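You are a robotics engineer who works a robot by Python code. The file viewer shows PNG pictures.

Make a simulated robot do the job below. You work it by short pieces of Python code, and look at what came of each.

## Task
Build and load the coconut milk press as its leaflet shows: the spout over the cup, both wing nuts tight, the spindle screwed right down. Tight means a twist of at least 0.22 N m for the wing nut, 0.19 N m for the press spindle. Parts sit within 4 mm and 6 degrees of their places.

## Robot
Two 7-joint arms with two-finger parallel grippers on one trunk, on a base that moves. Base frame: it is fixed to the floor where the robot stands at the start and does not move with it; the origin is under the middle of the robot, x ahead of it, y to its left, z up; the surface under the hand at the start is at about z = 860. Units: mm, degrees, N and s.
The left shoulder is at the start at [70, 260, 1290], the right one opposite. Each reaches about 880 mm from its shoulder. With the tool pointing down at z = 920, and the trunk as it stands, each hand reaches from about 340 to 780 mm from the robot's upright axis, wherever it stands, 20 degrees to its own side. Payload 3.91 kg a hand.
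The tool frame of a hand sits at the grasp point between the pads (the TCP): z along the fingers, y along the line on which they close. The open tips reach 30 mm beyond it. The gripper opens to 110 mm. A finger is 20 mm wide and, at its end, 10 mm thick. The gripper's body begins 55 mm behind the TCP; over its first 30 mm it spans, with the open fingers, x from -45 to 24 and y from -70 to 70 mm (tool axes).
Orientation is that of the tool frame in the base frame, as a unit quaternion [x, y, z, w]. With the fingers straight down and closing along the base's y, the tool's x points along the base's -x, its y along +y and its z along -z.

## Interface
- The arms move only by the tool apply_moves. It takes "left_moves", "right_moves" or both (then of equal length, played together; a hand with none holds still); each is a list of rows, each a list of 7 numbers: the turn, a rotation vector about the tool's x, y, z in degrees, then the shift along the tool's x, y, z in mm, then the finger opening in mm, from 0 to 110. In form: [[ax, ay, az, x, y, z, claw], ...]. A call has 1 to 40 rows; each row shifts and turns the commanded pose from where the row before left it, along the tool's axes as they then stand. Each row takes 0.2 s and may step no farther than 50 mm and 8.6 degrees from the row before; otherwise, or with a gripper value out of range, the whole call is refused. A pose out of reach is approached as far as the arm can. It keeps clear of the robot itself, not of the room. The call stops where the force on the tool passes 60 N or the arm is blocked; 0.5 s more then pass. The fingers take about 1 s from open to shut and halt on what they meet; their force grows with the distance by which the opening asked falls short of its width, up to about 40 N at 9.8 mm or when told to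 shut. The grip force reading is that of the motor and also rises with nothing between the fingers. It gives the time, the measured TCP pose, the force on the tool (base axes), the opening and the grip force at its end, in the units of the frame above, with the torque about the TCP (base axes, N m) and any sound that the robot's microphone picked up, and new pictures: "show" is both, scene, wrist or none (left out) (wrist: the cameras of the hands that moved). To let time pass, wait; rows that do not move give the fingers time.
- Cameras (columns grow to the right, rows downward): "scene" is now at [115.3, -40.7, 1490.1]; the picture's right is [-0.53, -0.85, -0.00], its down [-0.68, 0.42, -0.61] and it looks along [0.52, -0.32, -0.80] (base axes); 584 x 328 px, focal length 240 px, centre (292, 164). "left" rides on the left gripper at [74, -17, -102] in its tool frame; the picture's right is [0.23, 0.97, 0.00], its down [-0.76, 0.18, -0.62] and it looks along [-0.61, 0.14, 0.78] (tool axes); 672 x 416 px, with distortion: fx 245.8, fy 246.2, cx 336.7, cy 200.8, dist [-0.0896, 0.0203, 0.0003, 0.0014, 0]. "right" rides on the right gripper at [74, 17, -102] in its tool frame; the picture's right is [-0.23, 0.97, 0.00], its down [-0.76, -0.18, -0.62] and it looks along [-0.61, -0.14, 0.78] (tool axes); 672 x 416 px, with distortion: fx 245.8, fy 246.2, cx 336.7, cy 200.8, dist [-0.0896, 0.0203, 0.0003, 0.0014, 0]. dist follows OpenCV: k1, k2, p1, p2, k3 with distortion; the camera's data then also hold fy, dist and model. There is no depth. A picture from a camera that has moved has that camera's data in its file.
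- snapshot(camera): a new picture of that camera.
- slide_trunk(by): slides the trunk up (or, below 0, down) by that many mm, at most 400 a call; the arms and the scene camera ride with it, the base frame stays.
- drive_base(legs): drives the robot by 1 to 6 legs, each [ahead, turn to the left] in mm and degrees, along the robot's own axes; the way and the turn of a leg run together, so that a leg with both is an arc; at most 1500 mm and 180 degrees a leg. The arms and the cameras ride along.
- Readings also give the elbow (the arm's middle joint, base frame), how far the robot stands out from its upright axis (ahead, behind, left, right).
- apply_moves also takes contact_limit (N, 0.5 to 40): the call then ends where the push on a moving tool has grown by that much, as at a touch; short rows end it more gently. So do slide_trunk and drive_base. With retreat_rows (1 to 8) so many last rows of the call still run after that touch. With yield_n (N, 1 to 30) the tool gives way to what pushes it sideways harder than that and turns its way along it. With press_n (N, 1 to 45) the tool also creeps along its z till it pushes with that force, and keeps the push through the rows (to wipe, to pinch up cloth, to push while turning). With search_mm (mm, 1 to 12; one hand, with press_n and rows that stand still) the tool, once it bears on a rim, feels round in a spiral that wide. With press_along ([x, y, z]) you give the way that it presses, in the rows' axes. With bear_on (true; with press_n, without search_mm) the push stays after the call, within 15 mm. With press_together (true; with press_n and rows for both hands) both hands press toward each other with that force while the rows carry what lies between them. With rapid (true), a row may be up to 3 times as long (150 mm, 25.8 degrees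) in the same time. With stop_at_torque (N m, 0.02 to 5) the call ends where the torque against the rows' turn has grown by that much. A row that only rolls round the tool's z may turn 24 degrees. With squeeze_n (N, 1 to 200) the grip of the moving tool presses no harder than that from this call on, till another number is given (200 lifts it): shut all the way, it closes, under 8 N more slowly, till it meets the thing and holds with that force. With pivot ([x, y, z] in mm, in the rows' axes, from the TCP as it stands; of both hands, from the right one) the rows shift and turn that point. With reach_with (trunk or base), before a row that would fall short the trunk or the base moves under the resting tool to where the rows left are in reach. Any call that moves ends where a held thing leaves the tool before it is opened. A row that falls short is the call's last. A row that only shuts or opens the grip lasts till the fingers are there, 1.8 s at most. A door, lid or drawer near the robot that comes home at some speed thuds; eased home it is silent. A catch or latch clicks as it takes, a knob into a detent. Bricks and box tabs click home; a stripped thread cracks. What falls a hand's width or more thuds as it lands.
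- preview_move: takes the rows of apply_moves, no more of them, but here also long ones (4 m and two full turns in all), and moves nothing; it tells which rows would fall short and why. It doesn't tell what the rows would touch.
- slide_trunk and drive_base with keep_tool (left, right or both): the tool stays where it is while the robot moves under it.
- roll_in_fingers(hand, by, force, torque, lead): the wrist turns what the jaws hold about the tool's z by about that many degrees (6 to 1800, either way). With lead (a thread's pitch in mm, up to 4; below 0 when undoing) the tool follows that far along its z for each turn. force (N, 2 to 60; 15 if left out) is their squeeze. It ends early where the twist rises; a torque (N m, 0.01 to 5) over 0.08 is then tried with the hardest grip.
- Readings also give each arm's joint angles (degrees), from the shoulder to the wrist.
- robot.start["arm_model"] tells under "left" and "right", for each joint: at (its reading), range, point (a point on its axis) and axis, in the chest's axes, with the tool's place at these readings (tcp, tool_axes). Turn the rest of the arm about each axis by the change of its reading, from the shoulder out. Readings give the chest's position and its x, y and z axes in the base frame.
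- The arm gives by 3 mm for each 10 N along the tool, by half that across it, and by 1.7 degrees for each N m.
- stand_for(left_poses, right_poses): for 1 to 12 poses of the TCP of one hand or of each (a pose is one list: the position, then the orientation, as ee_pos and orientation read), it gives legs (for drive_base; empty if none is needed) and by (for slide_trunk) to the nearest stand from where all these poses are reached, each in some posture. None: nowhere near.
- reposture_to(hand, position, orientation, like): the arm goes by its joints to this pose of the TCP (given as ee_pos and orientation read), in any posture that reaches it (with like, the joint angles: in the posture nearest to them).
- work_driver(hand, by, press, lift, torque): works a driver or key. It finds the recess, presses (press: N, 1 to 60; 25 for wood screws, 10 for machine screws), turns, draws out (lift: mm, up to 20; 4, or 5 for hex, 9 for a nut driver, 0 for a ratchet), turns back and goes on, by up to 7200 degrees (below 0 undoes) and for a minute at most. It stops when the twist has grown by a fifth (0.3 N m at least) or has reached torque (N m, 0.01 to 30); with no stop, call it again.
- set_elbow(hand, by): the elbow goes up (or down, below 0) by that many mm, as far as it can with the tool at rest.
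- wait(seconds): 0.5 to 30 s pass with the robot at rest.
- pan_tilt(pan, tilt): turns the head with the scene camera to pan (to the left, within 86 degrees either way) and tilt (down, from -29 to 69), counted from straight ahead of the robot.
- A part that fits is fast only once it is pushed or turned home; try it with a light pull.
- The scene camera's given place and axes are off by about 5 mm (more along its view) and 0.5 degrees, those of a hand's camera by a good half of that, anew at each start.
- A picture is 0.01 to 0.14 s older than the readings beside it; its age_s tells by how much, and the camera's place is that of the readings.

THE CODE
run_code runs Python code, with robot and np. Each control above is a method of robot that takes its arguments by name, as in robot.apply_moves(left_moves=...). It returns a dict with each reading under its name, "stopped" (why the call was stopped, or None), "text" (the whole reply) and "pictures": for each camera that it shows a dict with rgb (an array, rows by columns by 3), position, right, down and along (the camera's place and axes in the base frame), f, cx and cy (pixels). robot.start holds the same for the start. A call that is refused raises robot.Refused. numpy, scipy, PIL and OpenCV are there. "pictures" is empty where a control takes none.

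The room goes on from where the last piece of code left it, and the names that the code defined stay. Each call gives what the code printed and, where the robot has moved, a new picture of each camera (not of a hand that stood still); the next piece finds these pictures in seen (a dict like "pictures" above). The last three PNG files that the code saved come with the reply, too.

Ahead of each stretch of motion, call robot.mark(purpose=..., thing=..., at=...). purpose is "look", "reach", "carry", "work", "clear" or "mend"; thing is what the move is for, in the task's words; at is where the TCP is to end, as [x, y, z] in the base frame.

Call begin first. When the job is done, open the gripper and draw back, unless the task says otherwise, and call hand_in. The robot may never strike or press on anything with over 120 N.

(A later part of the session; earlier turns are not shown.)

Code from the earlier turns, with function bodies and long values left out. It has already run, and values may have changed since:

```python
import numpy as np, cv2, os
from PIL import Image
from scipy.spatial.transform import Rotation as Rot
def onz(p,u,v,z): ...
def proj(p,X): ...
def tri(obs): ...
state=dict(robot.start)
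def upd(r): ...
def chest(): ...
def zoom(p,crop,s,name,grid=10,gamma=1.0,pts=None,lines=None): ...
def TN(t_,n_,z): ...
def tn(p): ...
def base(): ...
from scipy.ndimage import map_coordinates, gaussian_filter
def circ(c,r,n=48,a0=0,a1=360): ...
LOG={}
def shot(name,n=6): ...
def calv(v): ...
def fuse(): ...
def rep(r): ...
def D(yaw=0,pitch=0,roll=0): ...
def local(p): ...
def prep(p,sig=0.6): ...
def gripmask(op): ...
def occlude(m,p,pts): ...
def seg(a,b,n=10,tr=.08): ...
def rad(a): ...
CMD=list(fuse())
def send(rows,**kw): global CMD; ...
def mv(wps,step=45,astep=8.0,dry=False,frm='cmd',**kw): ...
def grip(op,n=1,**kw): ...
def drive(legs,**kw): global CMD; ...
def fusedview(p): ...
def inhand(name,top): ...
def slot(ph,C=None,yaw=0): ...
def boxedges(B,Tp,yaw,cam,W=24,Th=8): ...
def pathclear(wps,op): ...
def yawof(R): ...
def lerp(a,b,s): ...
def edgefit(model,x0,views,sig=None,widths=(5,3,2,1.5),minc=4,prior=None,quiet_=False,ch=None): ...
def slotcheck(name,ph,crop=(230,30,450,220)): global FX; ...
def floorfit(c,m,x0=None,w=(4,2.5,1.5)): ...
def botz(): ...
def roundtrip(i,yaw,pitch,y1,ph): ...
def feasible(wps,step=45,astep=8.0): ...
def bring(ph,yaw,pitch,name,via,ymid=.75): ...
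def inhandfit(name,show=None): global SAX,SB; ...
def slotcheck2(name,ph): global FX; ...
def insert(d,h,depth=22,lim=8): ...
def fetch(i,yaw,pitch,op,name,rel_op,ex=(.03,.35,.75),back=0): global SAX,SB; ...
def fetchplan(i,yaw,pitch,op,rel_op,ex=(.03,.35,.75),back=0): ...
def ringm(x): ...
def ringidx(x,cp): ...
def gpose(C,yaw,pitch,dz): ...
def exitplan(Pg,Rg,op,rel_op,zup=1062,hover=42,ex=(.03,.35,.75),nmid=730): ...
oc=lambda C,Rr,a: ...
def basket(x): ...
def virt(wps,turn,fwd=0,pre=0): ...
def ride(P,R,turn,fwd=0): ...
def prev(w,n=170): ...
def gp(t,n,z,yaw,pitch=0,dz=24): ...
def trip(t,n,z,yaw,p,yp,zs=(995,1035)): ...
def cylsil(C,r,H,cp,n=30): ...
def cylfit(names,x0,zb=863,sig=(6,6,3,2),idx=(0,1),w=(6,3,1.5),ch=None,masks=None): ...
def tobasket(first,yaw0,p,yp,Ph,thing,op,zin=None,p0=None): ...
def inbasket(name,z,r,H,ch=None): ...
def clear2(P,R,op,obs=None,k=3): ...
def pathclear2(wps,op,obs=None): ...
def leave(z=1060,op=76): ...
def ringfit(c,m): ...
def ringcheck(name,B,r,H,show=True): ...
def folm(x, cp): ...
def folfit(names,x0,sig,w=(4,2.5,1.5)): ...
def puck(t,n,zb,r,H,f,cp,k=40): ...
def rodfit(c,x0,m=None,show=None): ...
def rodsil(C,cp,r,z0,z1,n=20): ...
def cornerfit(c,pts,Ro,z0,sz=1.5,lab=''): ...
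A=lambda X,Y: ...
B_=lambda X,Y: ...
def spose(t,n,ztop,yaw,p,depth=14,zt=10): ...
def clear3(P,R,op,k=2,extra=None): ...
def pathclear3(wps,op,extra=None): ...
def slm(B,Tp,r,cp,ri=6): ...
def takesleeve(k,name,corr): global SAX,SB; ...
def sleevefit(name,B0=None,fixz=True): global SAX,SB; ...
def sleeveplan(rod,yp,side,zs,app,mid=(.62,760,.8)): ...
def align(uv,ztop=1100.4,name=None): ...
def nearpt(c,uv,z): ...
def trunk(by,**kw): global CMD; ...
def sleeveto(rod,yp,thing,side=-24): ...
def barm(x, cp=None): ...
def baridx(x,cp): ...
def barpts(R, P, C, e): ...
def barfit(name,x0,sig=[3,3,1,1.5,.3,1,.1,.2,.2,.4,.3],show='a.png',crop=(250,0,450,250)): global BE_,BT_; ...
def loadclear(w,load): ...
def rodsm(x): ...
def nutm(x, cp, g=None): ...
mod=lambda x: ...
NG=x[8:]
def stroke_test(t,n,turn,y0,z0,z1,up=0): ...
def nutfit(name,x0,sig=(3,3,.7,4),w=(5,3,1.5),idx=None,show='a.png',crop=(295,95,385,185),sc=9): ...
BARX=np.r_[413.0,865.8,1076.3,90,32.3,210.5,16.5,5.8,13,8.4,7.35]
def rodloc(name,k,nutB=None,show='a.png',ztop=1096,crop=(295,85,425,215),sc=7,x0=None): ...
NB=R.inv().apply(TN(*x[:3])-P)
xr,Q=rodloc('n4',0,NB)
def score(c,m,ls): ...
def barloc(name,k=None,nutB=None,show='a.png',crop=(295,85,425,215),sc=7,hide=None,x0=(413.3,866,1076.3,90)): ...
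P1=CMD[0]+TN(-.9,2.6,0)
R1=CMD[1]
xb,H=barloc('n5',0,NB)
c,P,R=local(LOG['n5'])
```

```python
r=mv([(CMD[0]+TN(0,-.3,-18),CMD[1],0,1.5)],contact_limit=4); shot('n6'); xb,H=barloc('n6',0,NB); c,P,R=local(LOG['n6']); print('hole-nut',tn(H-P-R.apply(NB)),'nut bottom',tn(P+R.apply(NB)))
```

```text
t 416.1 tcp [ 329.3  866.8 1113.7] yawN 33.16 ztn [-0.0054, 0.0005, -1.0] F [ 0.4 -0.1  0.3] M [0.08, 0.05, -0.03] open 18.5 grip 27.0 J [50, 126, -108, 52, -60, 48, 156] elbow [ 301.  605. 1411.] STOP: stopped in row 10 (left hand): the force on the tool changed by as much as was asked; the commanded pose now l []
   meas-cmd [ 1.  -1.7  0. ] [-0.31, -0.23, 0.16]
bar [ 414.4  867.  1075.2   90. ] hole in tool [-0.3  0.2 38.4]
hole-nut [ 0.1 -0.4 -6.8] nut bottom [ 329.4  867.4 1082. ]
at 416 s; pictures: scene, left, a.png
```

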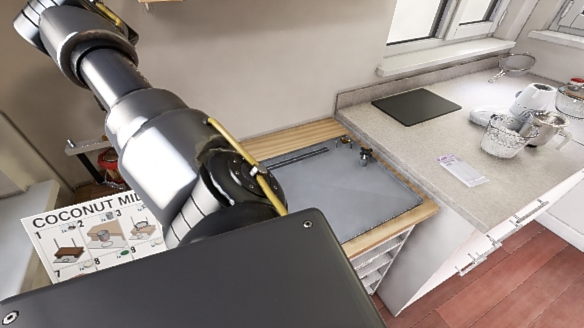

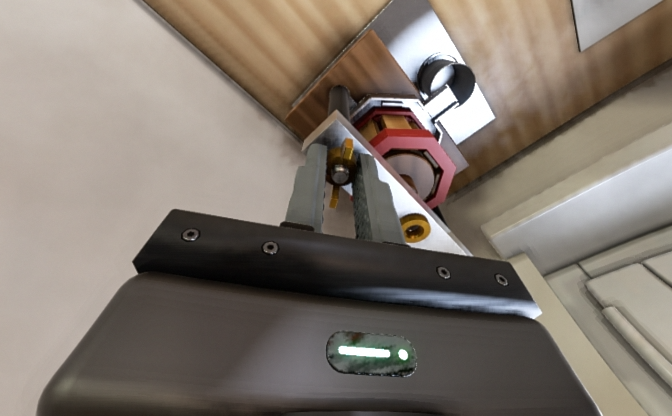

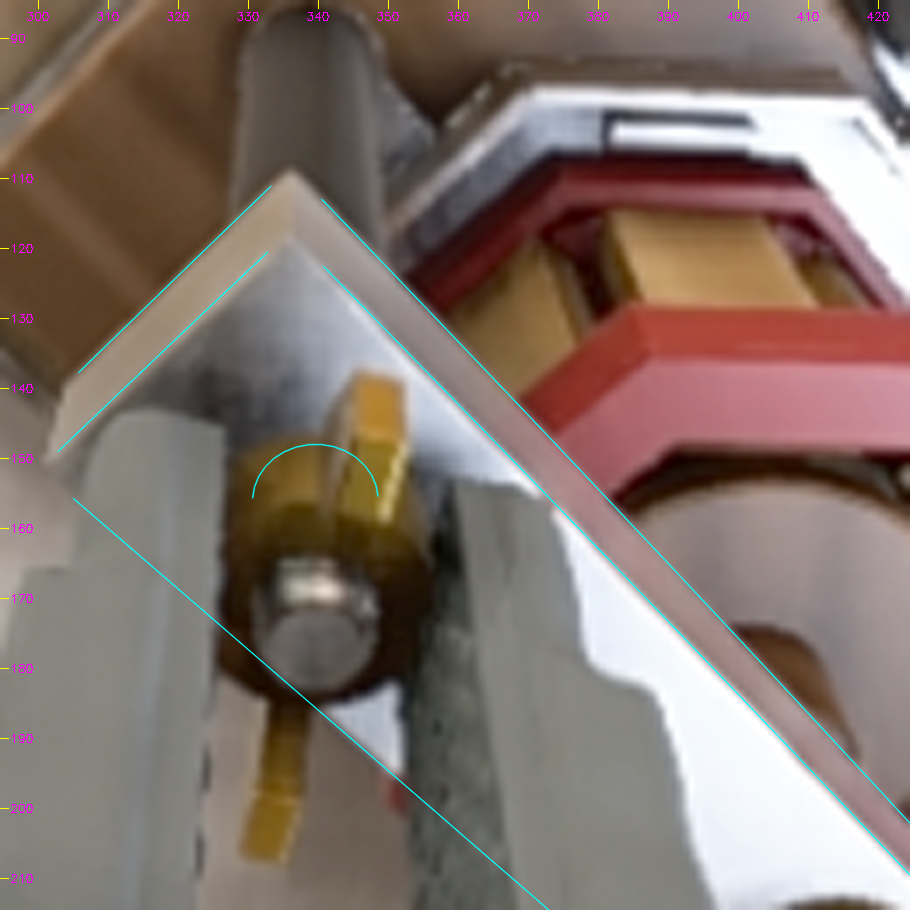

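```python
robot.mark(purpose='work',thing='first wing nut',at=(CMD[0]-[0,0,6]).tolist())
P,R=CMD; print([clear3(P,D(y),22,k=1) for y in(-120,-135,-147)])
rows=[[0,0,22.5,0,0,0,0]]*8; print(robot.preview_move(left_moves=rows)['text'])
r=send(rows,press_n=4,stop_at_torque=.12); print(r['text'][:330]); shot('n7'); xb,H=barloc('n7',0,NB); c,P,R=local(LOG['n7']); print('hole-nut',tn(H-P-R.apply(NB)))
```

```text
[[(24, 'w2/wall')], [(22, 'w2/wall')], [(22, 'cam/wall')]]
every row is in reach
t 418.3 tcp [ 329.3  866.4 1113.1] yawN -146.73 ztn [-0.0049, -0.0025, -1.0] F [-1.3  1.2  2.9] M [-0.01, 0.03, 0.0] open 18.5 grip 27.5 J [31, 125, -130, 64, 7, 56, 24] elbow [ 263.  601. 1453.] STOP:  []
   meas-cmd [0. 0. 0.] [0.0, 0.0, 0.0]
time: 418.3
left_ee_pos: [924.9, -43.1, 1113.6]
left_orientation: [0.996, 0.085, -0.002, 0.002]
left_contact_force: [0.6, -1.7, 2.9]
left_moment: [0.02, -0.02, 0.0]
left_opening: 18.5
left_finger_force: 27.5
left_joint angles: [31.1, 125.0, -130.3, 63.9, 6.6, 55.7, 23.8]
left_elbow: [656.3, 1.2, 1453.2]
right_ee_pos: [-436.1, 11
bar [ 413.4  865.2 1075.5   89.8] hole in tool [-1.5 -0.2 37.7]
hole-nut [-0.4 -0.8 -6. ]
at 418 s; pictures: scene, left, a.png
```

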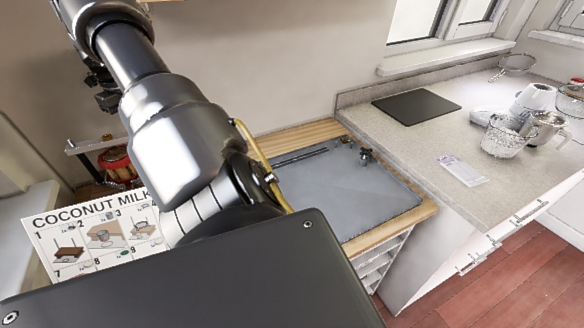

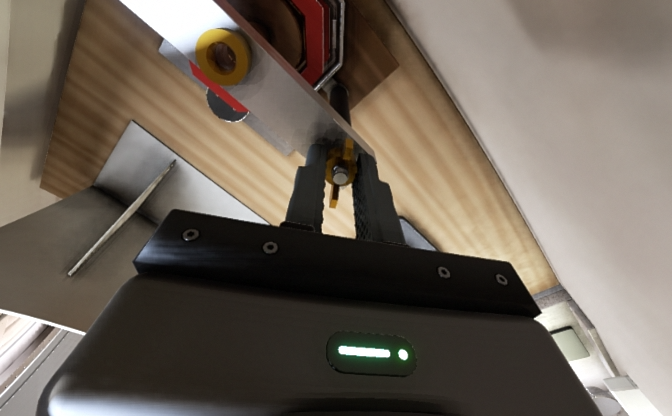

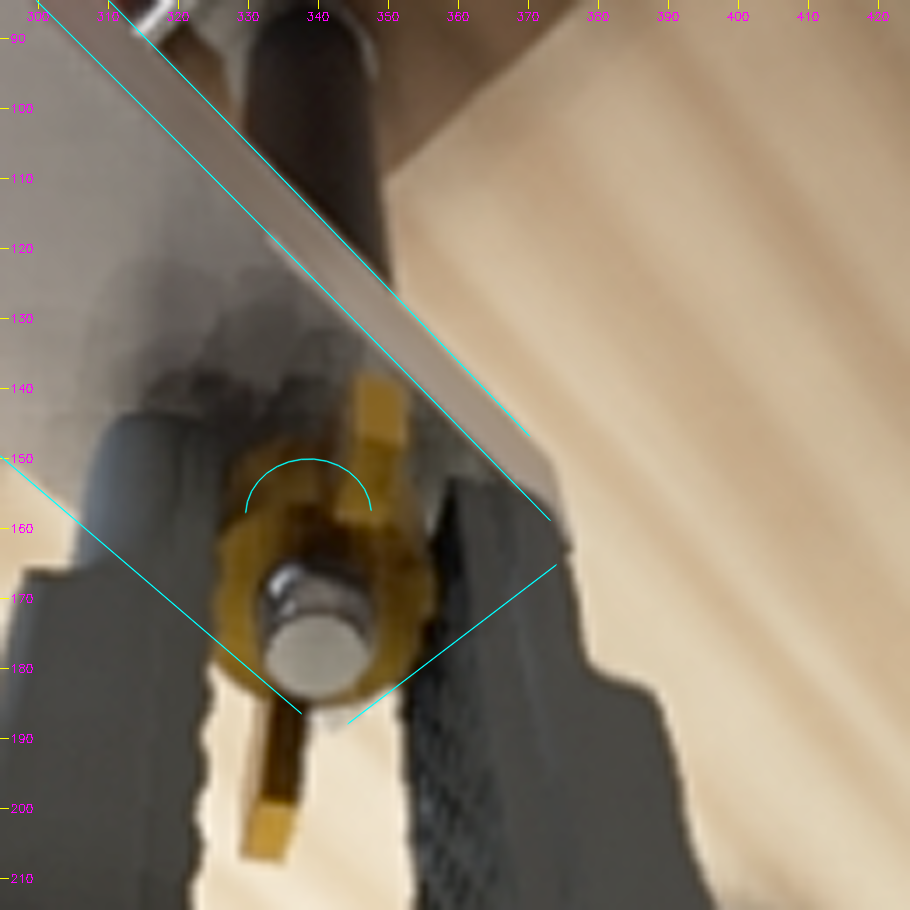

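```python
def backroll(ang_=180,op=54,shift=(0,0,0),close=True):
    n=int(np.ceil((ang_-8)/24)); rows=[[0,0,0,0,0,0,op],[0,0,-8,*shift,op]]+[[0,0,-(ang_-8)/n,0,0,0,op]]*n+([[0,0,0,0,0,0,0]] if close else [])
    t=robot.preview_move(left_moves=rows)['text']; assert 'every row' in t,t
    return send(rows)
r=backroll(shift=(0,0,-1.5),close=False); shot('n8'); c,P,R=local(LOG['n8'])
x=nutfit('n8',[329,866.5,1081,yawof(R)],sig=(2,2,1,8),idx=[0,1,2,4,5,6,8,9,10,11],crop=(295,120,385,215))
```

```text
t 421.2 tcp [ 329.4  867.1 1113.4] yawN 33.51 ztn [-0.0036, -0.0053, -1.0] F [0.3 0.2 0.5] M [-0.0, -0.01, -0.01] open 53.4 grip 0.1 J [53, 125, -106, 48, -66, 46, 151] elbow [ 298.  612. 1400.] STOP:  []
   meas-cmd [ 0.1  0.7 -1.2] [0.16, 0.08, 0.24]
edgefit [330.31, 867.91, 1080.12, 33.46] sd [0.28, 0.26, 0.66, 0.4] n 81 med 0.24 in 0.93
nut bottom in tool [-1.4  0.3 33.3] wing heading - yaw -0.0
at 421 s; pictures: scene, left, a.png
```

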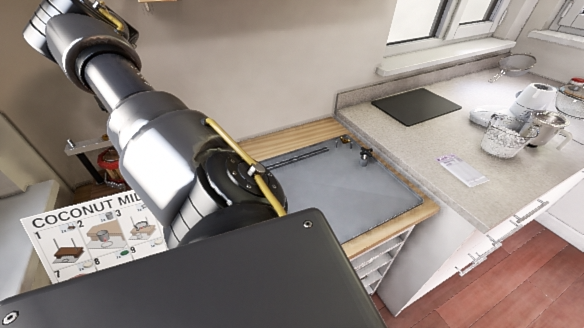

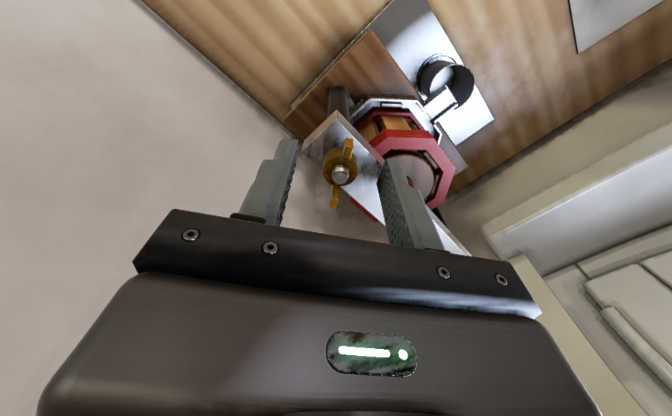

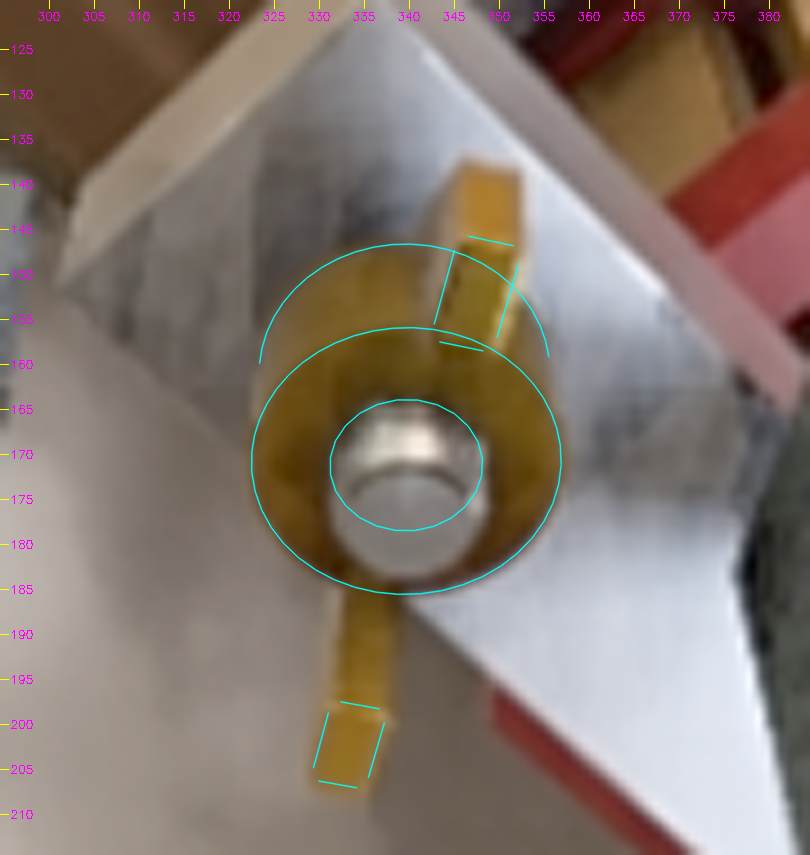

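```python
def Mz(r): return r['left_moment'][2]
def rundown(n,tag,first_open=True,dz=.7):
    for i in range(n):
        if i==0 and first_open: grip(0,squeeze_n=14)
        else: backroll(shift=(0,0,dz))
        rows=[[0,0,22.5,0,0,0,0]]*8; t=robot.preview_move(left_moves=rows)['text']; assert 'every row' in t,t
        r=send(rows,stop_at_torque=.1); shot(tag+str(i))
        print('stroke',i,'stopped:',r['stopped'])
        if r['stopped'] or abs(Mz(r))>.1 or np.linalg.norm(r['left_contact_force'])>20: break
    return r,i
r,i=rundown(4,'ra')
ims=[zoom(local(LOG[n])[0],(315,130,365,215),6,None,grid=10,gamma=.7) for n in ['n7']+['ra%d'%k for k in range(i+1)]]; Image.fromarray(np.hstack(ims)).save('a.png')
```

```text
t 424.1 tcp [ 329.3  867.6 1113.1] yawN 33.16 ztn [-0.0047, -0.0076, -1.0] F [ 0.1 -0.7  1. ] M [0.05, 0.04, -0.04] open 18.9 grip 11.5 J [53, 125, -106, 48, -66, 47, 151] elbow [ 298.  614. 1403.] STOP:  []
   meas-cmd [ 0.   1.1 -1.5] [0.29, 0.01, -0.11]
t 426.4 tcp [ 329.1  865.5 1112.5] yawN -146.87 ztn [-0.0072, -0.0052, -1.0] F [-2.3 -1.8  0.5] M [0.06, 0.01, -0.06] open 18.9 grip 11.9 J [32, 125, -129, 64, 3, 55, 21] elbow [ 262.  602. 1456.] STOP:  []
   meas-cmd [-0.2 -0.9 -2.1] [0.16, -0.13, -0.14]
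stroke 0 stopped: None
t 432.1 tcp [ 329.2  866.2 1112. ] yawN 33.24 ztn [-0.0044, -0.0023, -1.0] F [ 1.6  0.4 -0.1] M [-0.01, 0.02, -0.03] open 18.9 grip 11.5 J [53, 125, -106, 48, -65, 46, 151] elbow [ 301.  615. 1402.] STOP:  []
   meas-cmd [-0.1 -0.2 -1.9] [-0.01, 0.03, -0.03]
t 434.3 tcp [ 328.5  866.  1110.6] yawN -147.32 ztn [-0.0072, -0.0044, -1.0] F [-3.4  0.3 -0.3] M [0.05, -0.06, 0.05] open 18.9 grip 11.6 J [31, 125, -131, 64, 8, 55, 24] elbow [ 258.  603. 1454.] STOP:  []
   meas-cmd [-0.9 -0.4 -3.3] [0.11, -0.13, -0.59]
stroke 1 stopped: None
t 440.0 tcp [ 328.9  866.7 1112.2] yawN 33.16 ztn [-0.0058, -0.0018, -1.0] F [-0.3  2.2  2.1] M [-0.03, -0.02, 0.0] open 18.9 grip 11.2 J [54, 125, -106, 48, -66, 46, 150] elbow [ 303.  608. 1401.] STOP:  []
   meas-cmd [-0.4  0.3 -1.1] [-0.04, -0.05, -0.1]
t 442.1 tcp [ 328.7  865.7 1111.9] yawN -147.43 ztn [-0.0043, -0.0057, -1.0] F [-1.2 -0.5  0.1] M [0.04, -0.11, 0.04] open 18.9 grip 11.6 J [32, 125, -129, 64, 4, 55, 21] elbow [ 262.  603. 1456.] STOP:  []
   meas-cmd [-0.6 -0.7 -1.3] [0.18, 0.03, -0.69]
stroke 2 stopped: None
t 447.8 tcp [ 329.2  866.6 1111.2] yawN 33.28 ztn [-0.0055, -0.0025, -1.0] F [0.5 0.2 0.4] M [-0.03, 0.03, -0.01] open 18.9 grip 11.7 J [53, 125, -106, 49, -65, 46, 152] elbow [ 298.  612. 1402.] STOP:  []
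   meas-cmd [-0.1  0.2 -1.3] [0.0, -0.03, 0.02]
t 449.8 tcp [ 328.6  865.6 1110.1] yawN -146.99 ztn [-0.0006, -0.0049, -1.0] F [-1.5 -1.1  0.4] M [0.1, -0.08, -0.02] open 18.9 grip 12.4 J [31, 125, -131, 64, 8, 55, 24] elbow [ 261.  605. 1450.] STOP:  []
   meas-cmd [-0.7 -0.8 -2.4] [0.14, 0.25, -0.26]
stroke 3 stopped: None
at 450 s; pictures: scene, left, a.png
```

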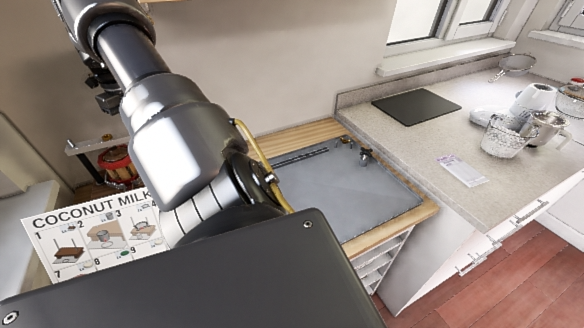

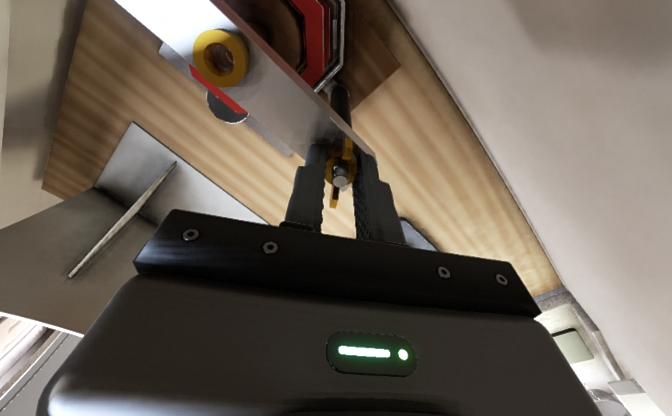

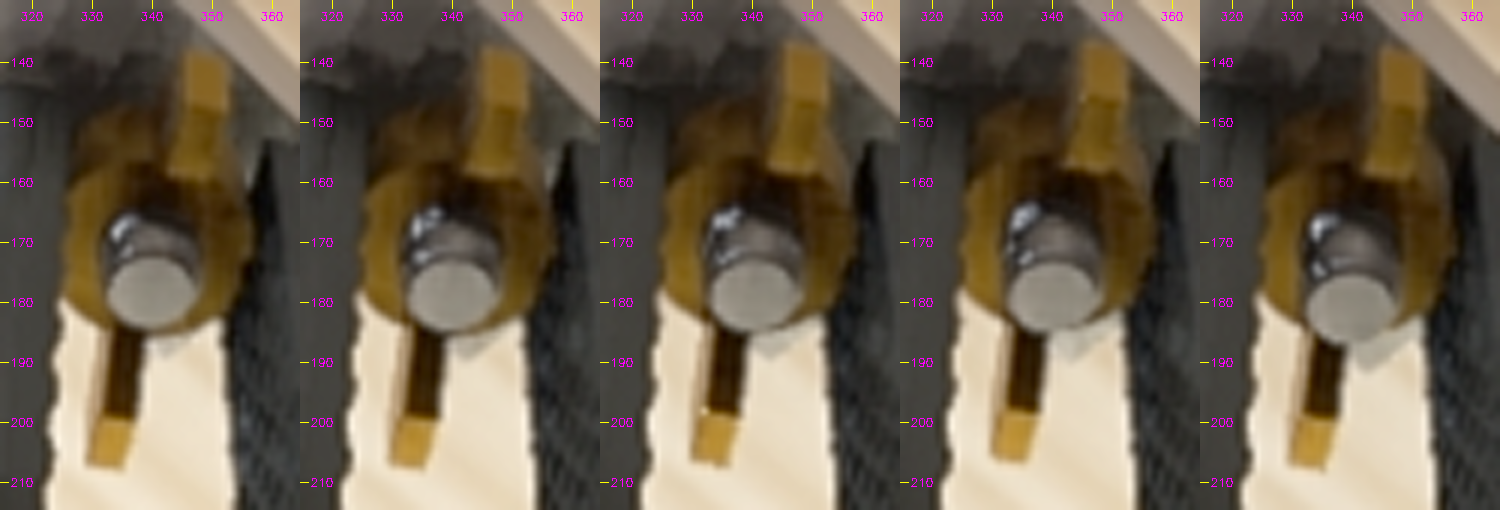

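```python
r,i=rundown(5,'rb',first_open=False,dz=.6)
ims=[zoom(local(LOG[n])[0],(315,130,365,215),6,None,grid=10,gamma=.7) for n in ['rb%d'%k for k in range(i+1)]]; Image.fromarray(np.hstack(ims)).save('a.png')
```

```text
t 455.6 tcp [ 329.2  867.4 1109.3] yawN 33.46 ztn [-0.0049, -0.0047, -1.0] F [-0.1 -2.  -0.8] M [0.02, 0.04, -0.03] open 18.9 grip 11.7 J [53, 125, -106, 49, -65, 46, 152] elbow [ 300.  610. 1401.] STOP:  []
   meas-cmd [-0.1  1.  -2.7] [0.13, -0.0, 0.2]
t 457.6 tcp [ 328.8  865.8 1108.9] yawN -147.08 ztn [-0.0057, -0.0097, -0.9999] F [-1.6 -1.8  0.1] M [0.05, -0.13, 0.02] open 18.9 grip 11.3 J [31, 125, -130, 64, 6, 56, 23] elbow [ 258.  604. 1448.] STOP:  []
   meas-cmd [-0.5 -0.6 -3. ] [0.41, -0.05, -0.35]
stroke 0 stopped: None
t 463.2 tcp [ 329.2  866.9 1109.1] yawN 33.38 ztn [-0.001, -0.002, -1.0] F [ 0.1 -0.9 -0.4] M [0.02, 0.0, -0.01] open 18.9 grip 11.3 J [54, 125, -106, 48, -66, 45, 151] elbow [ 300.  613. 1397.] STOP:  []
   meas-cmd [-0.1  0.5 -2.2] [-0.03, 0.22, 0.12]
t 465.3 tcp [ 328.6  865.9 1108.8] yawN -147.36 ztn [-0.0031, -0.0098, -0.9999] F [-0.6 -3.  -0.8] M [0.04, 0.02, 0.05] open 18.9 grip 11.6 J [32, 125, -129, 64, 3, 56, 20] elbow [ 263.  602. 1447.] STOP:  []
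   meas-cmd [-0.7 -0.5 -2.5] [0.41, 0.1, -0.63]
stroke 1 stopped: None
t 471.0 tcp [ 329.3  867.  1109.4] yawN 33.09 ztn [-0.0028, -0.0037, -1.0] F [ 0.3 -0.3  0.4] M [-0.03, -0.03, 0.02] open 18.9 grip 11.3 J [54, 125, -106, 48, -66, 46, 150] elbow [ 299.  613. 1398.] STOP:  []
   meas-cmd [ 0.   0.6 -1.4] [0.07, 0.12, -0.18]
t 473.1 tcp [ 328.4  865.3 1108.5] yawN -146.98 ztn [-0.0016, -0.0061, -1.0] F [ 0.6 -2.4 -0.3] M [0.1, -0.05, 0.06] open 18.9 grip 11.8 J [32, 125, -129, 64, 2, 55, 21] elbow [ 263.  608. 1451.] STOP:  []
   meas-cmd [-0.9 -1.1 -2.2] [0.21, 0.19, -0.24]
stroke 2 stopped: None
t 478.6 tcp [ 328.   867.3 1108.6] yawN 33.09 ztn [-0.0056, -0.0039, -1.0] F [-0.4 -1.4 -0.7] M [0.08, 0.05, 0.03] open 19.2 grip 11.5 J [54, 125, -106, 48, -66, 46, 151] elbow [ 300.  613. 1399.] STOP:  []
   meas-cmd [-1.3  0.9 -1.6] [0.08, -0.04, -0.17]
t 479.5 tcp [ 329.   867.8 1108.3] yawN 14.38 ztn [-0.0015, -0.0103, -0.9999] F [ 1.2 -0.1  1.3] M [-0.01, 0.04, 0.0] open 19.2 grip 12.2 J [52, 125, -108, 50, -61, 48, 136] elbow [ 297.  609. 1404.] STOP: stopped in row 3 (left hand): the torque grew by the amount asked; the commanded pose is now the measured one []
   meas-cmd [0. 0. 0.] [0.0, 0.0, 0.0]
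stroke 3 stopped: stopped in row 3 (left hand): the torque grew by the amount asked; the commanded pose is now the measured one
at 480 s; pictures: scene, left, a.png
```

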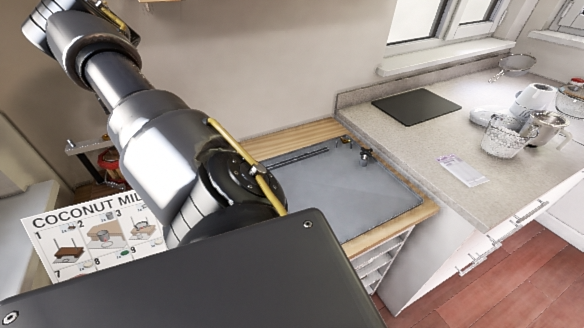

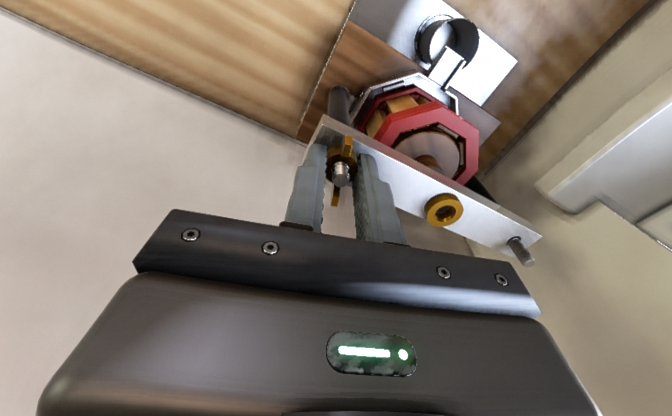

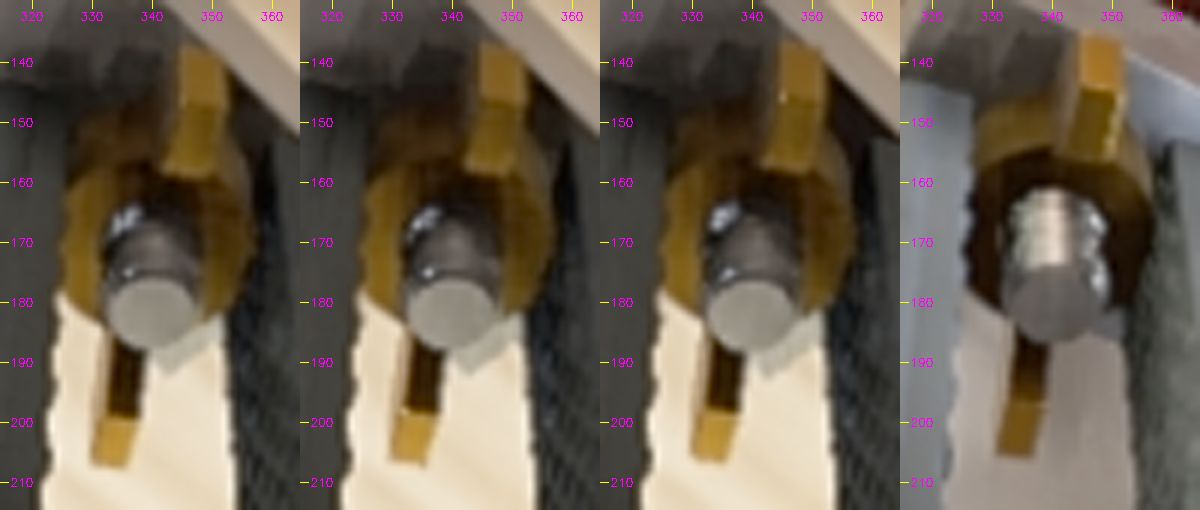

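```python
def tighten(target,step=3,nmax=25):
    log=[]
    for k in range(nmax):
        r=upd(robot.apply_moves(left_moves=[[0,0,step,0,0,0,0],[0,0,0,0,0,0,0]])); m=Mz(r); F=fuse(); log.append((round(yawof(F[1]),1),m))
        if r['stopped'] or m>=target or (r.get('sound') not in(None,'')): break
        if m>target*.6: step=min(step,1.5)
    globals()['CMD']=list(fuse()); rep(r); print(log); return r
grip(0,squeeze_n=28)
r=tighten(.12,step=2,nmax=8); print([l for l in r['text'].split('\n') if 'sound' in l or 'hear' in l])
```

```text
t 480.1 tcp [ 329.1  867.7 1108.3] yawN 14.39 ztn [-0.0009, -0.0075, -1.0] F [2.1 3.8 1.8] M [-0.07, 0.05, -0.01] open 18.7 grip 26.7 J [52, 125, -108, 50, -61, 48, 136] elbow [ 296.  610. 1402.] STOP:  []
   meas-cmd [ 0.1 -0.1 -0. ] [-0.16, 0.03, 0.01]
t 480.6 tcp [ 328.6  866.6 1108.4] yawN 12.71 ztn [-0.0023, -0.0073, -1.0] F [-0.6  2.   1.1] M [-0.03, -0.04, 0.23] open 18.7 grip 27.1 J [51, 125, -108, 50, -60, 48, 134] elbow [ 295.  613. 1404.] STOP:  []
[(np.float64(12.7), 0.23)]
[]
at 481 s; pictures: scene
```

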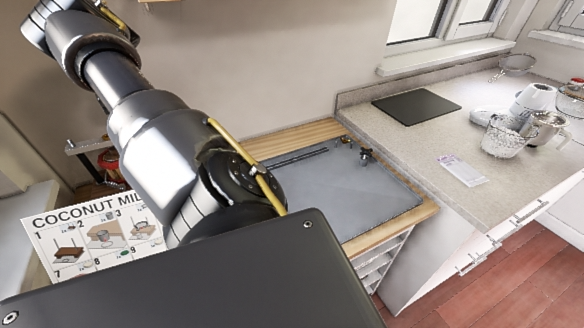

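```python
r=tighten(.36,step=1,nmax=14); shot('n9'); print(r['text'][:260])
ims=[zoom(local(LOG[n])[0],(315,130,365,215),8,None,grid=10,gamma=.7) for n in ['rb3','n9']]; Image.fromarray(np.hstack(ims)).save('a.png')
```

```text
t 488.1 tcp [ 328.8  866.5 1108.9] yawN -1.06 ztn [-0.0012, -0.0039, -1.0] F [0.8 0.6 0.1] M [0.01, 0.01, 0.27] open 19.7 grip 26.3 J [50, 126, -109, 53, -56, 49, 124] elbow [ 300.  606. 1412.] STOP:  []
[(np.float64(11.8), 0.25), (np.float64(10.8), 0.3), (np.float64(9.7), 0.28), (np.float64(8.8), 0.21), (np.float64(7.8), 0.3), (np.float64(6.8), 0.3), (np.float64(5.7), 0.25), (np.float64(4.7), 0.16), (np.float64(3.7), 0.28), (np.float64(2.6), 0.18), (np.float64(1.8), 0.25), (np.float64(0.6), 0.26), (np.float64(-0.0), 0.28), (np.float64(-1.1), 0.27)]
time: 488.1
left_ee_pos: [925.9, -43.2, 1109.4]
left_orientation: [0.212, 0.977, 0.0, -0.002]
left_contact_force: [0.9, 0.5, 0.1]
left_moment: [0.01, 0.01, 0.27]
left_opening: 19.7
left_finger_force: 26.3
left_joint angles: [49.8, 125.8, -109.2, 53.3, -56.0, 4
at 488 s; pictures: scene, left, a.png
```

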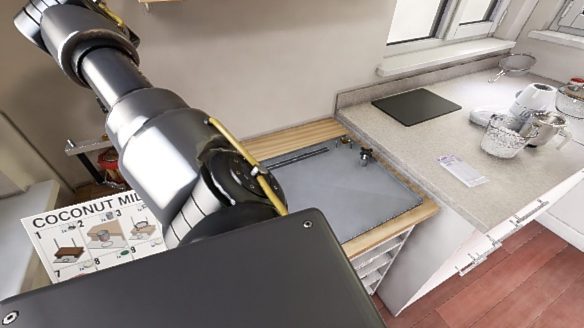

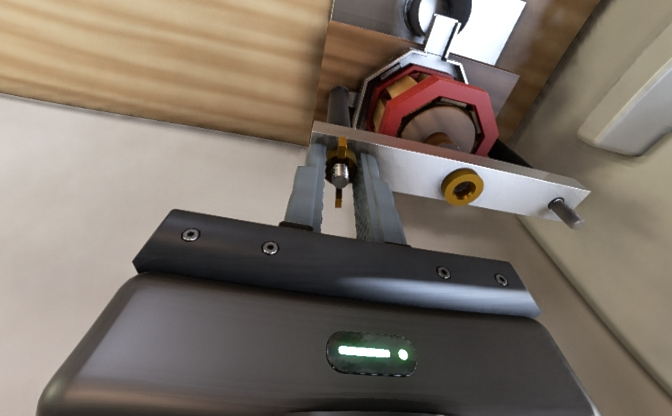

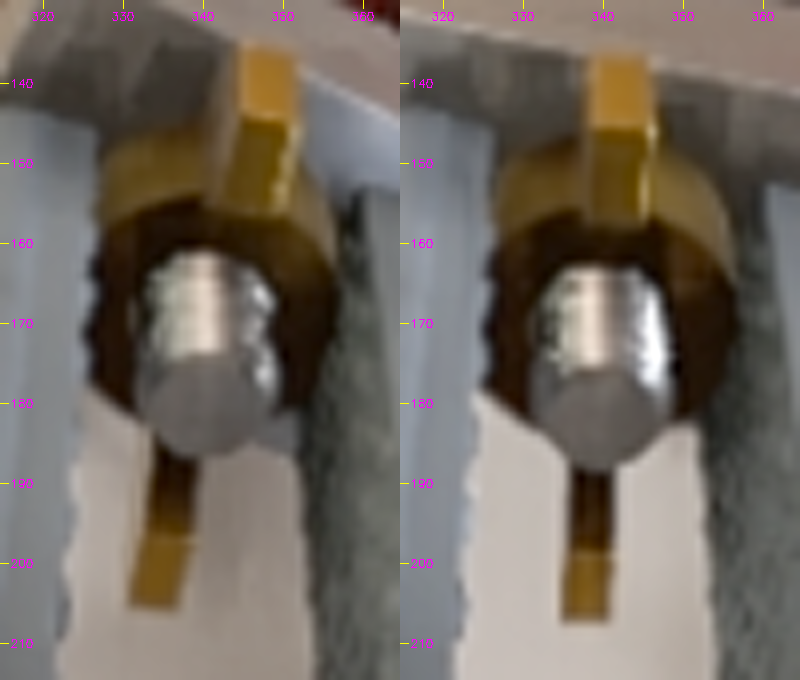

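```python
grip(0,squeeze_n=200); r=tighten(.38,step=1.5,nmax=6); shot('n10')
print([Mz(upd(robot.apply_moves(left_moves=[[0,0,0,0,0,0,0]]))) for _ in range(2)])
ims=[zoom(local(LOG[n])[0],(315,130,365,215),8,None,grid=10,gamma=.7) for n in ['n9','n10']]; Image.fromarray(np.hstack(ims)).save('a.png')
```

```text
t 488.6 tcp [ 328.8  866.5 1108.9] yawN -1.30 ztn [-0.0021, -0.0038, -1.0] F [ 0.5 -0.2  0.5] M [-0.02, 0.21, 0.19] open 19.4 grip 39.9 J [50, 126, -109, 53, -56, 49, 124] elbow [ 300.  606. 1412.] STOP:  []
   meas-cmd [ 0. -0. -0.] [-0.01, -0.05, -0.23]
t 491.7 tcp [ 328.5  866.9 1109.2] yawN -10.29 ztn [-0.0018, -0.0059, -1.0] F [-0.7 -0.3  0.3] M [-0.01, 0.08, 0.29] open 19.8 grip 39.8 J [48, 126, -110, 54, -53, 50, 118] elbow [ 299.  610. 1419.] STOP:  []
[(np.float64(-2.5), 0.37), (np.float64(-4.2), 0.32), (np.float64(-5.6), 0.32), (np.float64(-7.2), 0.27), (np.float64(-8.7), 0.34), (np.float64(-10.3), 0.29)]
[0.22, 0.19]
at 492 s; pictures: scene, left, a.png
```

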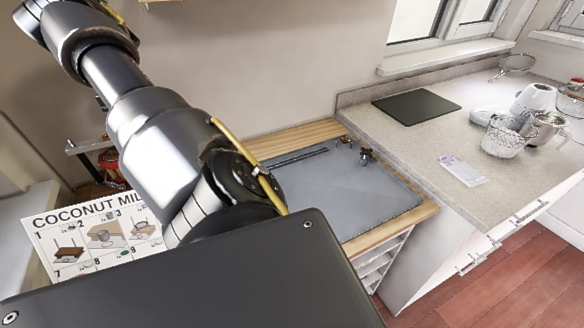

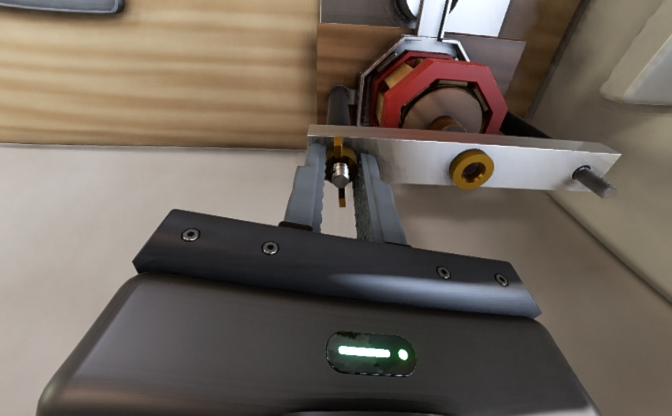

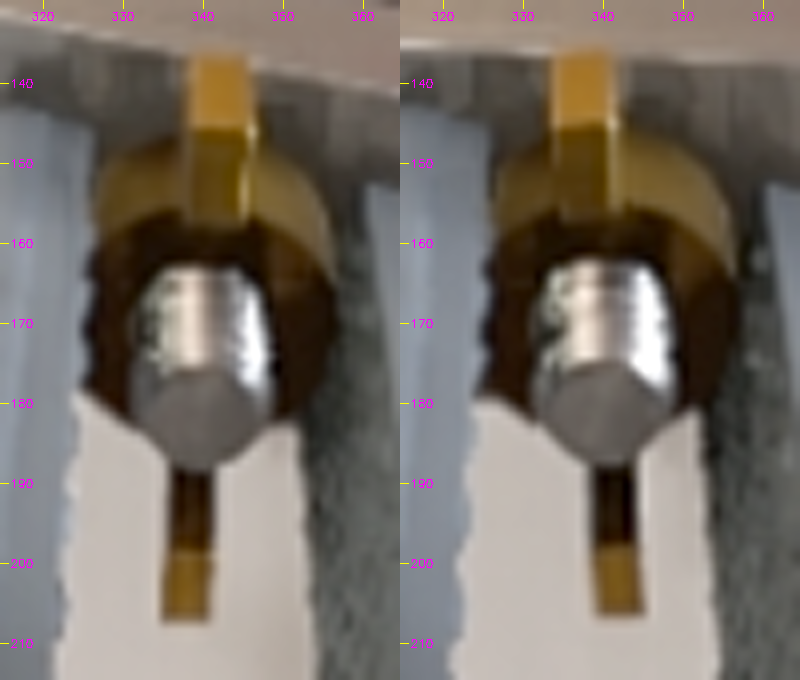

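```python
for nm,h0 in(('rb3',14),('n9',10),('n10',10)):
    c,P,R=local(LOG[nm]); x=nutfit(nm,[329,867,1075.5,h0],sig=(2,2,1,8),w=(3,2,1.5),idx=[1,4,6,7,8,10,11,5,9],show=None)
c,P,R=local(LOG['n10']); xb,H=barloc('n10',0,show=None,hide=[np.vstack([circ(TN(329,867,1076),22),circ(TN(329,867,1101),22)])])
zoom(c,(300,115,385,215),9,'a.png',grid=10,gamma=.7,lines=nutm(x,c['position'],NG));
```

```text
edgefit [329.44, 867.84, 1074.74, 15.65] sd [0.24, 0.36, 0.72, 0.47] n 35 med 0.32 in 1.00
nut bottom in tool [-0.5  0.4 33.6] wing heading - yaw 1.3
edgefit [329.36, 867.76, 1074.99, 8.83] sd [0.17, 0.42, 0.7, 0.5] n 34 med 0.24 in 0.76
nut bottom in tool [-1.4  0.6 33.9] wing heading - yaw 9.9
edgefit [328.49, 867.26, 1075.68, 8.33] sd [0.14, 0.42, 0.69, 0.47] n 33 med 0.19 in 1.00
nut bottom in tool [-0.5  0.2 33.5] wing heading - yaw 18.6
bar [ 413.5  866.7 1076.2   89.9] hole in tool [ 0.2  0.  33. ]
at 492 s; pictures: a.png
```

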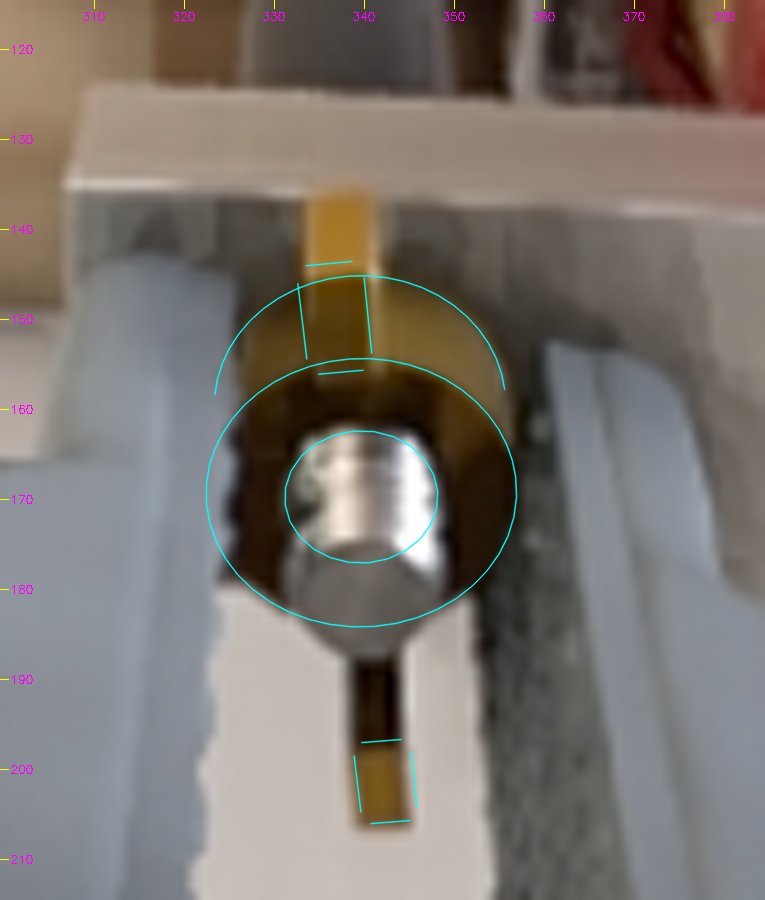

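```python
pr=robot.snapshot(camera='right')['pictures']['right']
print('cabinet feet',[tn(onz(pr,u,v,0)) for u,v in((153,135),(250,252),(60,10),(492,85),(500,180))])
Image.fromarray(pr['rgb']).save('a.png')
print(tn(np.array(state['right_ee_pos'])),base(),state['stands out'])
def arcpose(d_,turn):
    cp,cR=chest(); a=np.radians(turn); O=cp*[1,1,0]
    ch=d_ if abs(a)<1e-6 else 2*d_/a*np.sin(a/2)
    return O,O+Rot.from_euler('z',a/2).apply(cR[:,0])*[1,1,0]*ch,Rot.from_euler('z',a)
def virt2(wps,d_,turn): O,O2,Z=arcpose(d_,turn); return [(O+Z.inv().apply(w[0]-O2),Z.inv()*w[1],*w[2:]) for w in wps]
def ride2(P,R,d_,turn): O,O2,Z=arcpose(d_,turn); return O2+Z.apply(P-O),Z*R
P,R=CMD; out=[(P+[0,0,35],R,36,14),(TN(332,790,1130),D(-40),36),(TN(320,735,1040),D(-80),36)]
Pg,Rg=TN(-408.6,751.5,895),D(-150)
for d_,turn in((100,-20),(150,-16),(150,-25),(200,-10),(200,-20),(250,0),(250,-10)):
    Pr,Rr=ride2(*out[-1][:2],d_,turn)
    print(d_,turn,tn(arcpose(d_,turn)[1])[:2],tn(Pr),prev(out+virt2([(Pg+TN(120,-20,70),D(-135),36),(Pg+[0,0,30],Rg,36),(Pg,Rg,36)],d_,turn),110))
```

```text
cabinet feet [array([ -137.2, -1566.9,     0. ]), array([-1183.8, -1583.4,     0. ]), array([  454.4, -1518. ,     0. ]), array([-513.1,  201. ,    0. ]), array([-1126.8,   260.6,     0. ])]
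[ -72.5 -443.3 1143.7] (array([ 281.7,   18.3, 1293.3]), np.float64(-96.92429380130359)) [459.0, 284.0, 891.0, 620.0]
100 -20 [186.5 -10.7] [ -22.6  675.9 1040. ] 12 rows: left hand would fall short: row 11, 12 (row 11: the arm is stretched; short by 36.0 mm and 4.0 degrees; no cle
150 -16 [137.2 -20.2] [ -23.5  679.3 1040. ] 12 rows: left hand would fall short: row 11, 12 (row 11: the arm is stretched; short by 7.0 mm and 1.0 degrees; the las
150 -25 [141.3 -31.2] [-126.8  634.6 1040. ] 11 rows: left hand would fall short: row 10, 11 (row 10: joint 3 at its end (1 is at the shoulder); short by 68.0 mm an
200 -10 [ 86.2 -23. ] [  -0.5  689.5 1040. ] ok
200 -20 [ 91.3 -39.6] [-117.8  647.  1040. ] 11 rows: left hand would fall short: row 11 (row 11: the arm is stretched; short by 30.0 mm and 0.0 degrees; the last p
250 0 [ 33.5 -11.8] [  71.8  704.9 1040. ] ok
250 -10 [ 37.4 -33.3] [ -49.3  679.2 1040. ] ok
at 492 s; pictures: scene, a.png
```

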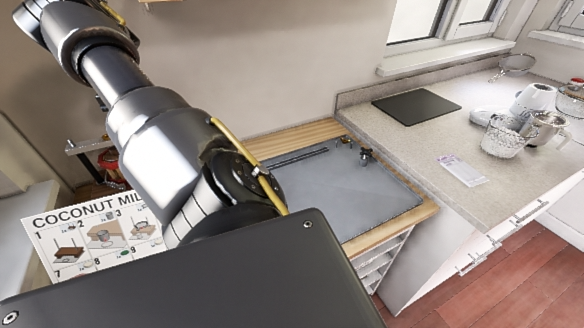

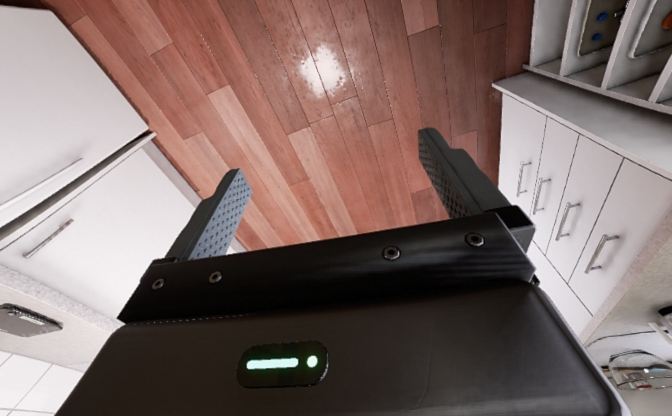

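```python
robot.mark(purpose='clear',thing='first wing nut',at=TN(320,722,1030).tolist())
r=send([[0,0,-1,0,0,0,0]]); grip(54)
P,R=CMD; out=[(P+[0,0,30],R,54,15),(TN(336,790,1128),D(-35),44,35),(TN(325,722,1030),D(-90),36)]
print(prev(out+virt2([(Pg+TN(150,-25,80),D(-125),36),(Pg+[0,0,30],Rg,36),(Pg,Rg,36)],240,0)))
assert pathclear(out,54)>8 and pathclear3(out,54)>15
r=mv(out)
robot.mark(purpose='reach',thing='second wing nut',at=Pg.tolist())
r=drive([[240,0]])
```

```text
t 492.8 tcp [ 328.5  866.9 1109.2] yawN -10.16 ztn [-0.0008, -0.0062, -1.0] F [-0.5 -0.8  1.6] M [-0.03, 0.1, -0.09] open 19.7 grip 40.1 J [48, 126, -110, 54, -53, 50, 118] elbow [ 295.  608. 1414.] STOP:  []
   meas-cmd [ 0. -0. -0.] [0.01, 0.05, -0.87]
t 493.9 tcp [ 328.9  867.3 1109. ] yawN -9.72 ztn [0.0007, -0.0048, -1.0] F [-0.5 -1.1  1.5] M [-0.03, -0.03, -0.01] open 53.6 grip 0.0 J [49, 126, -110, 54, -53, 50, 118] elbow [ 295.  608. 1414.] STOP:  []
   meas-cmd [ 0.4  0.4 -0.2] [-0.07, 0.15, -0.42]
ok
clearance (21, 'fing/rodR', [331.0, 845.0, 1136.0])
room clearance (35, 'wrist/wall', [328.0, 867.0, 1124.0])
t 496.9 tcp [ 326.9  722.4 1029.9] yawN -90.63 ztn [-0.0027, -0.0018, -1.0] F [ 0.3 -0.1 -0.5] M [0.0, 0.03, -0.04] open 35.5 grip 0.0 J [48, 141, -118, 102, -29, 22, 60] elbow [ 364.  550. 1468.] STOP:  []
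   meas-cmd [ 1.9  0.4 -0.1] [0.1, -0.16, -0.63]
t 499.3 tcp [  91.4  691.8 1030.3] yawN -90.14 ztn [-0.0031, -0.0026, -1.0] F [-0.7 -0.3 -0.6] M [-0.02, 0.01, -0.01] open 35.5 grip 0.1 J [48, 141, -118, 102, -30, 22, 61] elbow [ 127.  522. 1465.] STOP:  []
   base (array([  43.8,  -11.2, 1292.9]), np.float64(-96.73169182210732))
at 499 s; pictures: scene, right, left
```

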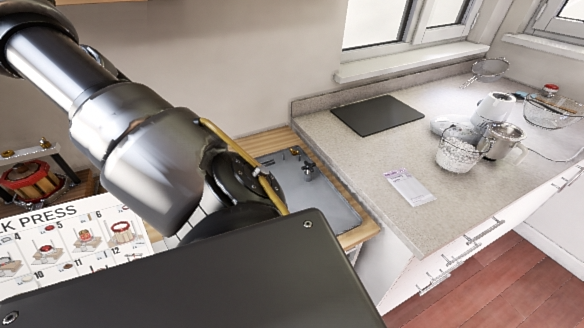

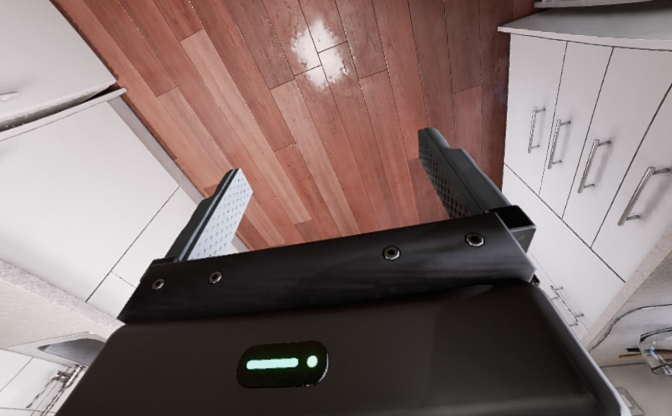

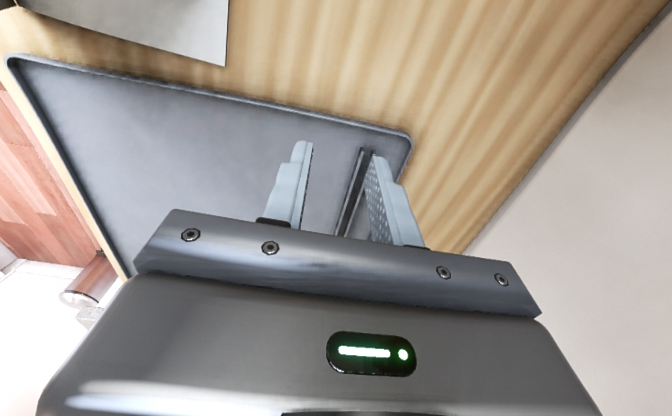

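```python
ca=local(LOG['w2a'])[0]; cb=local(LOG['w2b'])[0]
Xc,e=tri([(ca,8,206),(cb,8,206)]) if False else (None,None)
a=zoom(ca,(0,170,140,260),5,None,grid=10); b=zoom(cb,(0,170,140,260),5,None,grid=10); Image.fromarray(np.hstack([a,b])).save('a.png')
ps=seen['scene']
for z in(900,920,940): print(z,[tn(onz(ps,u,v,z)) for u,v in((292,119),(350,181),(415,250))],'|',[tn(onz(local(LOG['sl6'])[0],u,v,z)) for u,v in((200,15),(300,100),(380,150))])
zoom(local(LOG['sl6'])[0],(130,0,450,190),3.4,'b.png',grid=20);
```

```text
900 [array([-495.7,  949. ,  900. ]), array([-491.9,  491.6,  900. ]), array([-490.5,  202.2,  900. ])] | [array([-471.2,  601.7,  900. ]), array([-485.8,  712.9,  900. ]), array([-473.4,  844.8,  900. ])]
920 [array([-480.9,  919.8,  920. ]), array([-477.2,  477.4,  920. ]), array([-475.9,  197.6,  920. ])] | [array([-450.4,  601.5,  920. ]), array([-463.2,  699.9,  920. ]), array([-452.3,  816.5,  920. ])]
940 [array([-466.1,  890.6,  940. ]), array([-462.5,  463.2,  940. ]), array([-461.2,  192.9,  940. ])] | [array([-429.5,  601.3,  940. ]), array([-440.7,  686.8,  940. ]), array([-431.2,  788.2,  940. ])]
at 499 s; pictures: a.png, b.png
```

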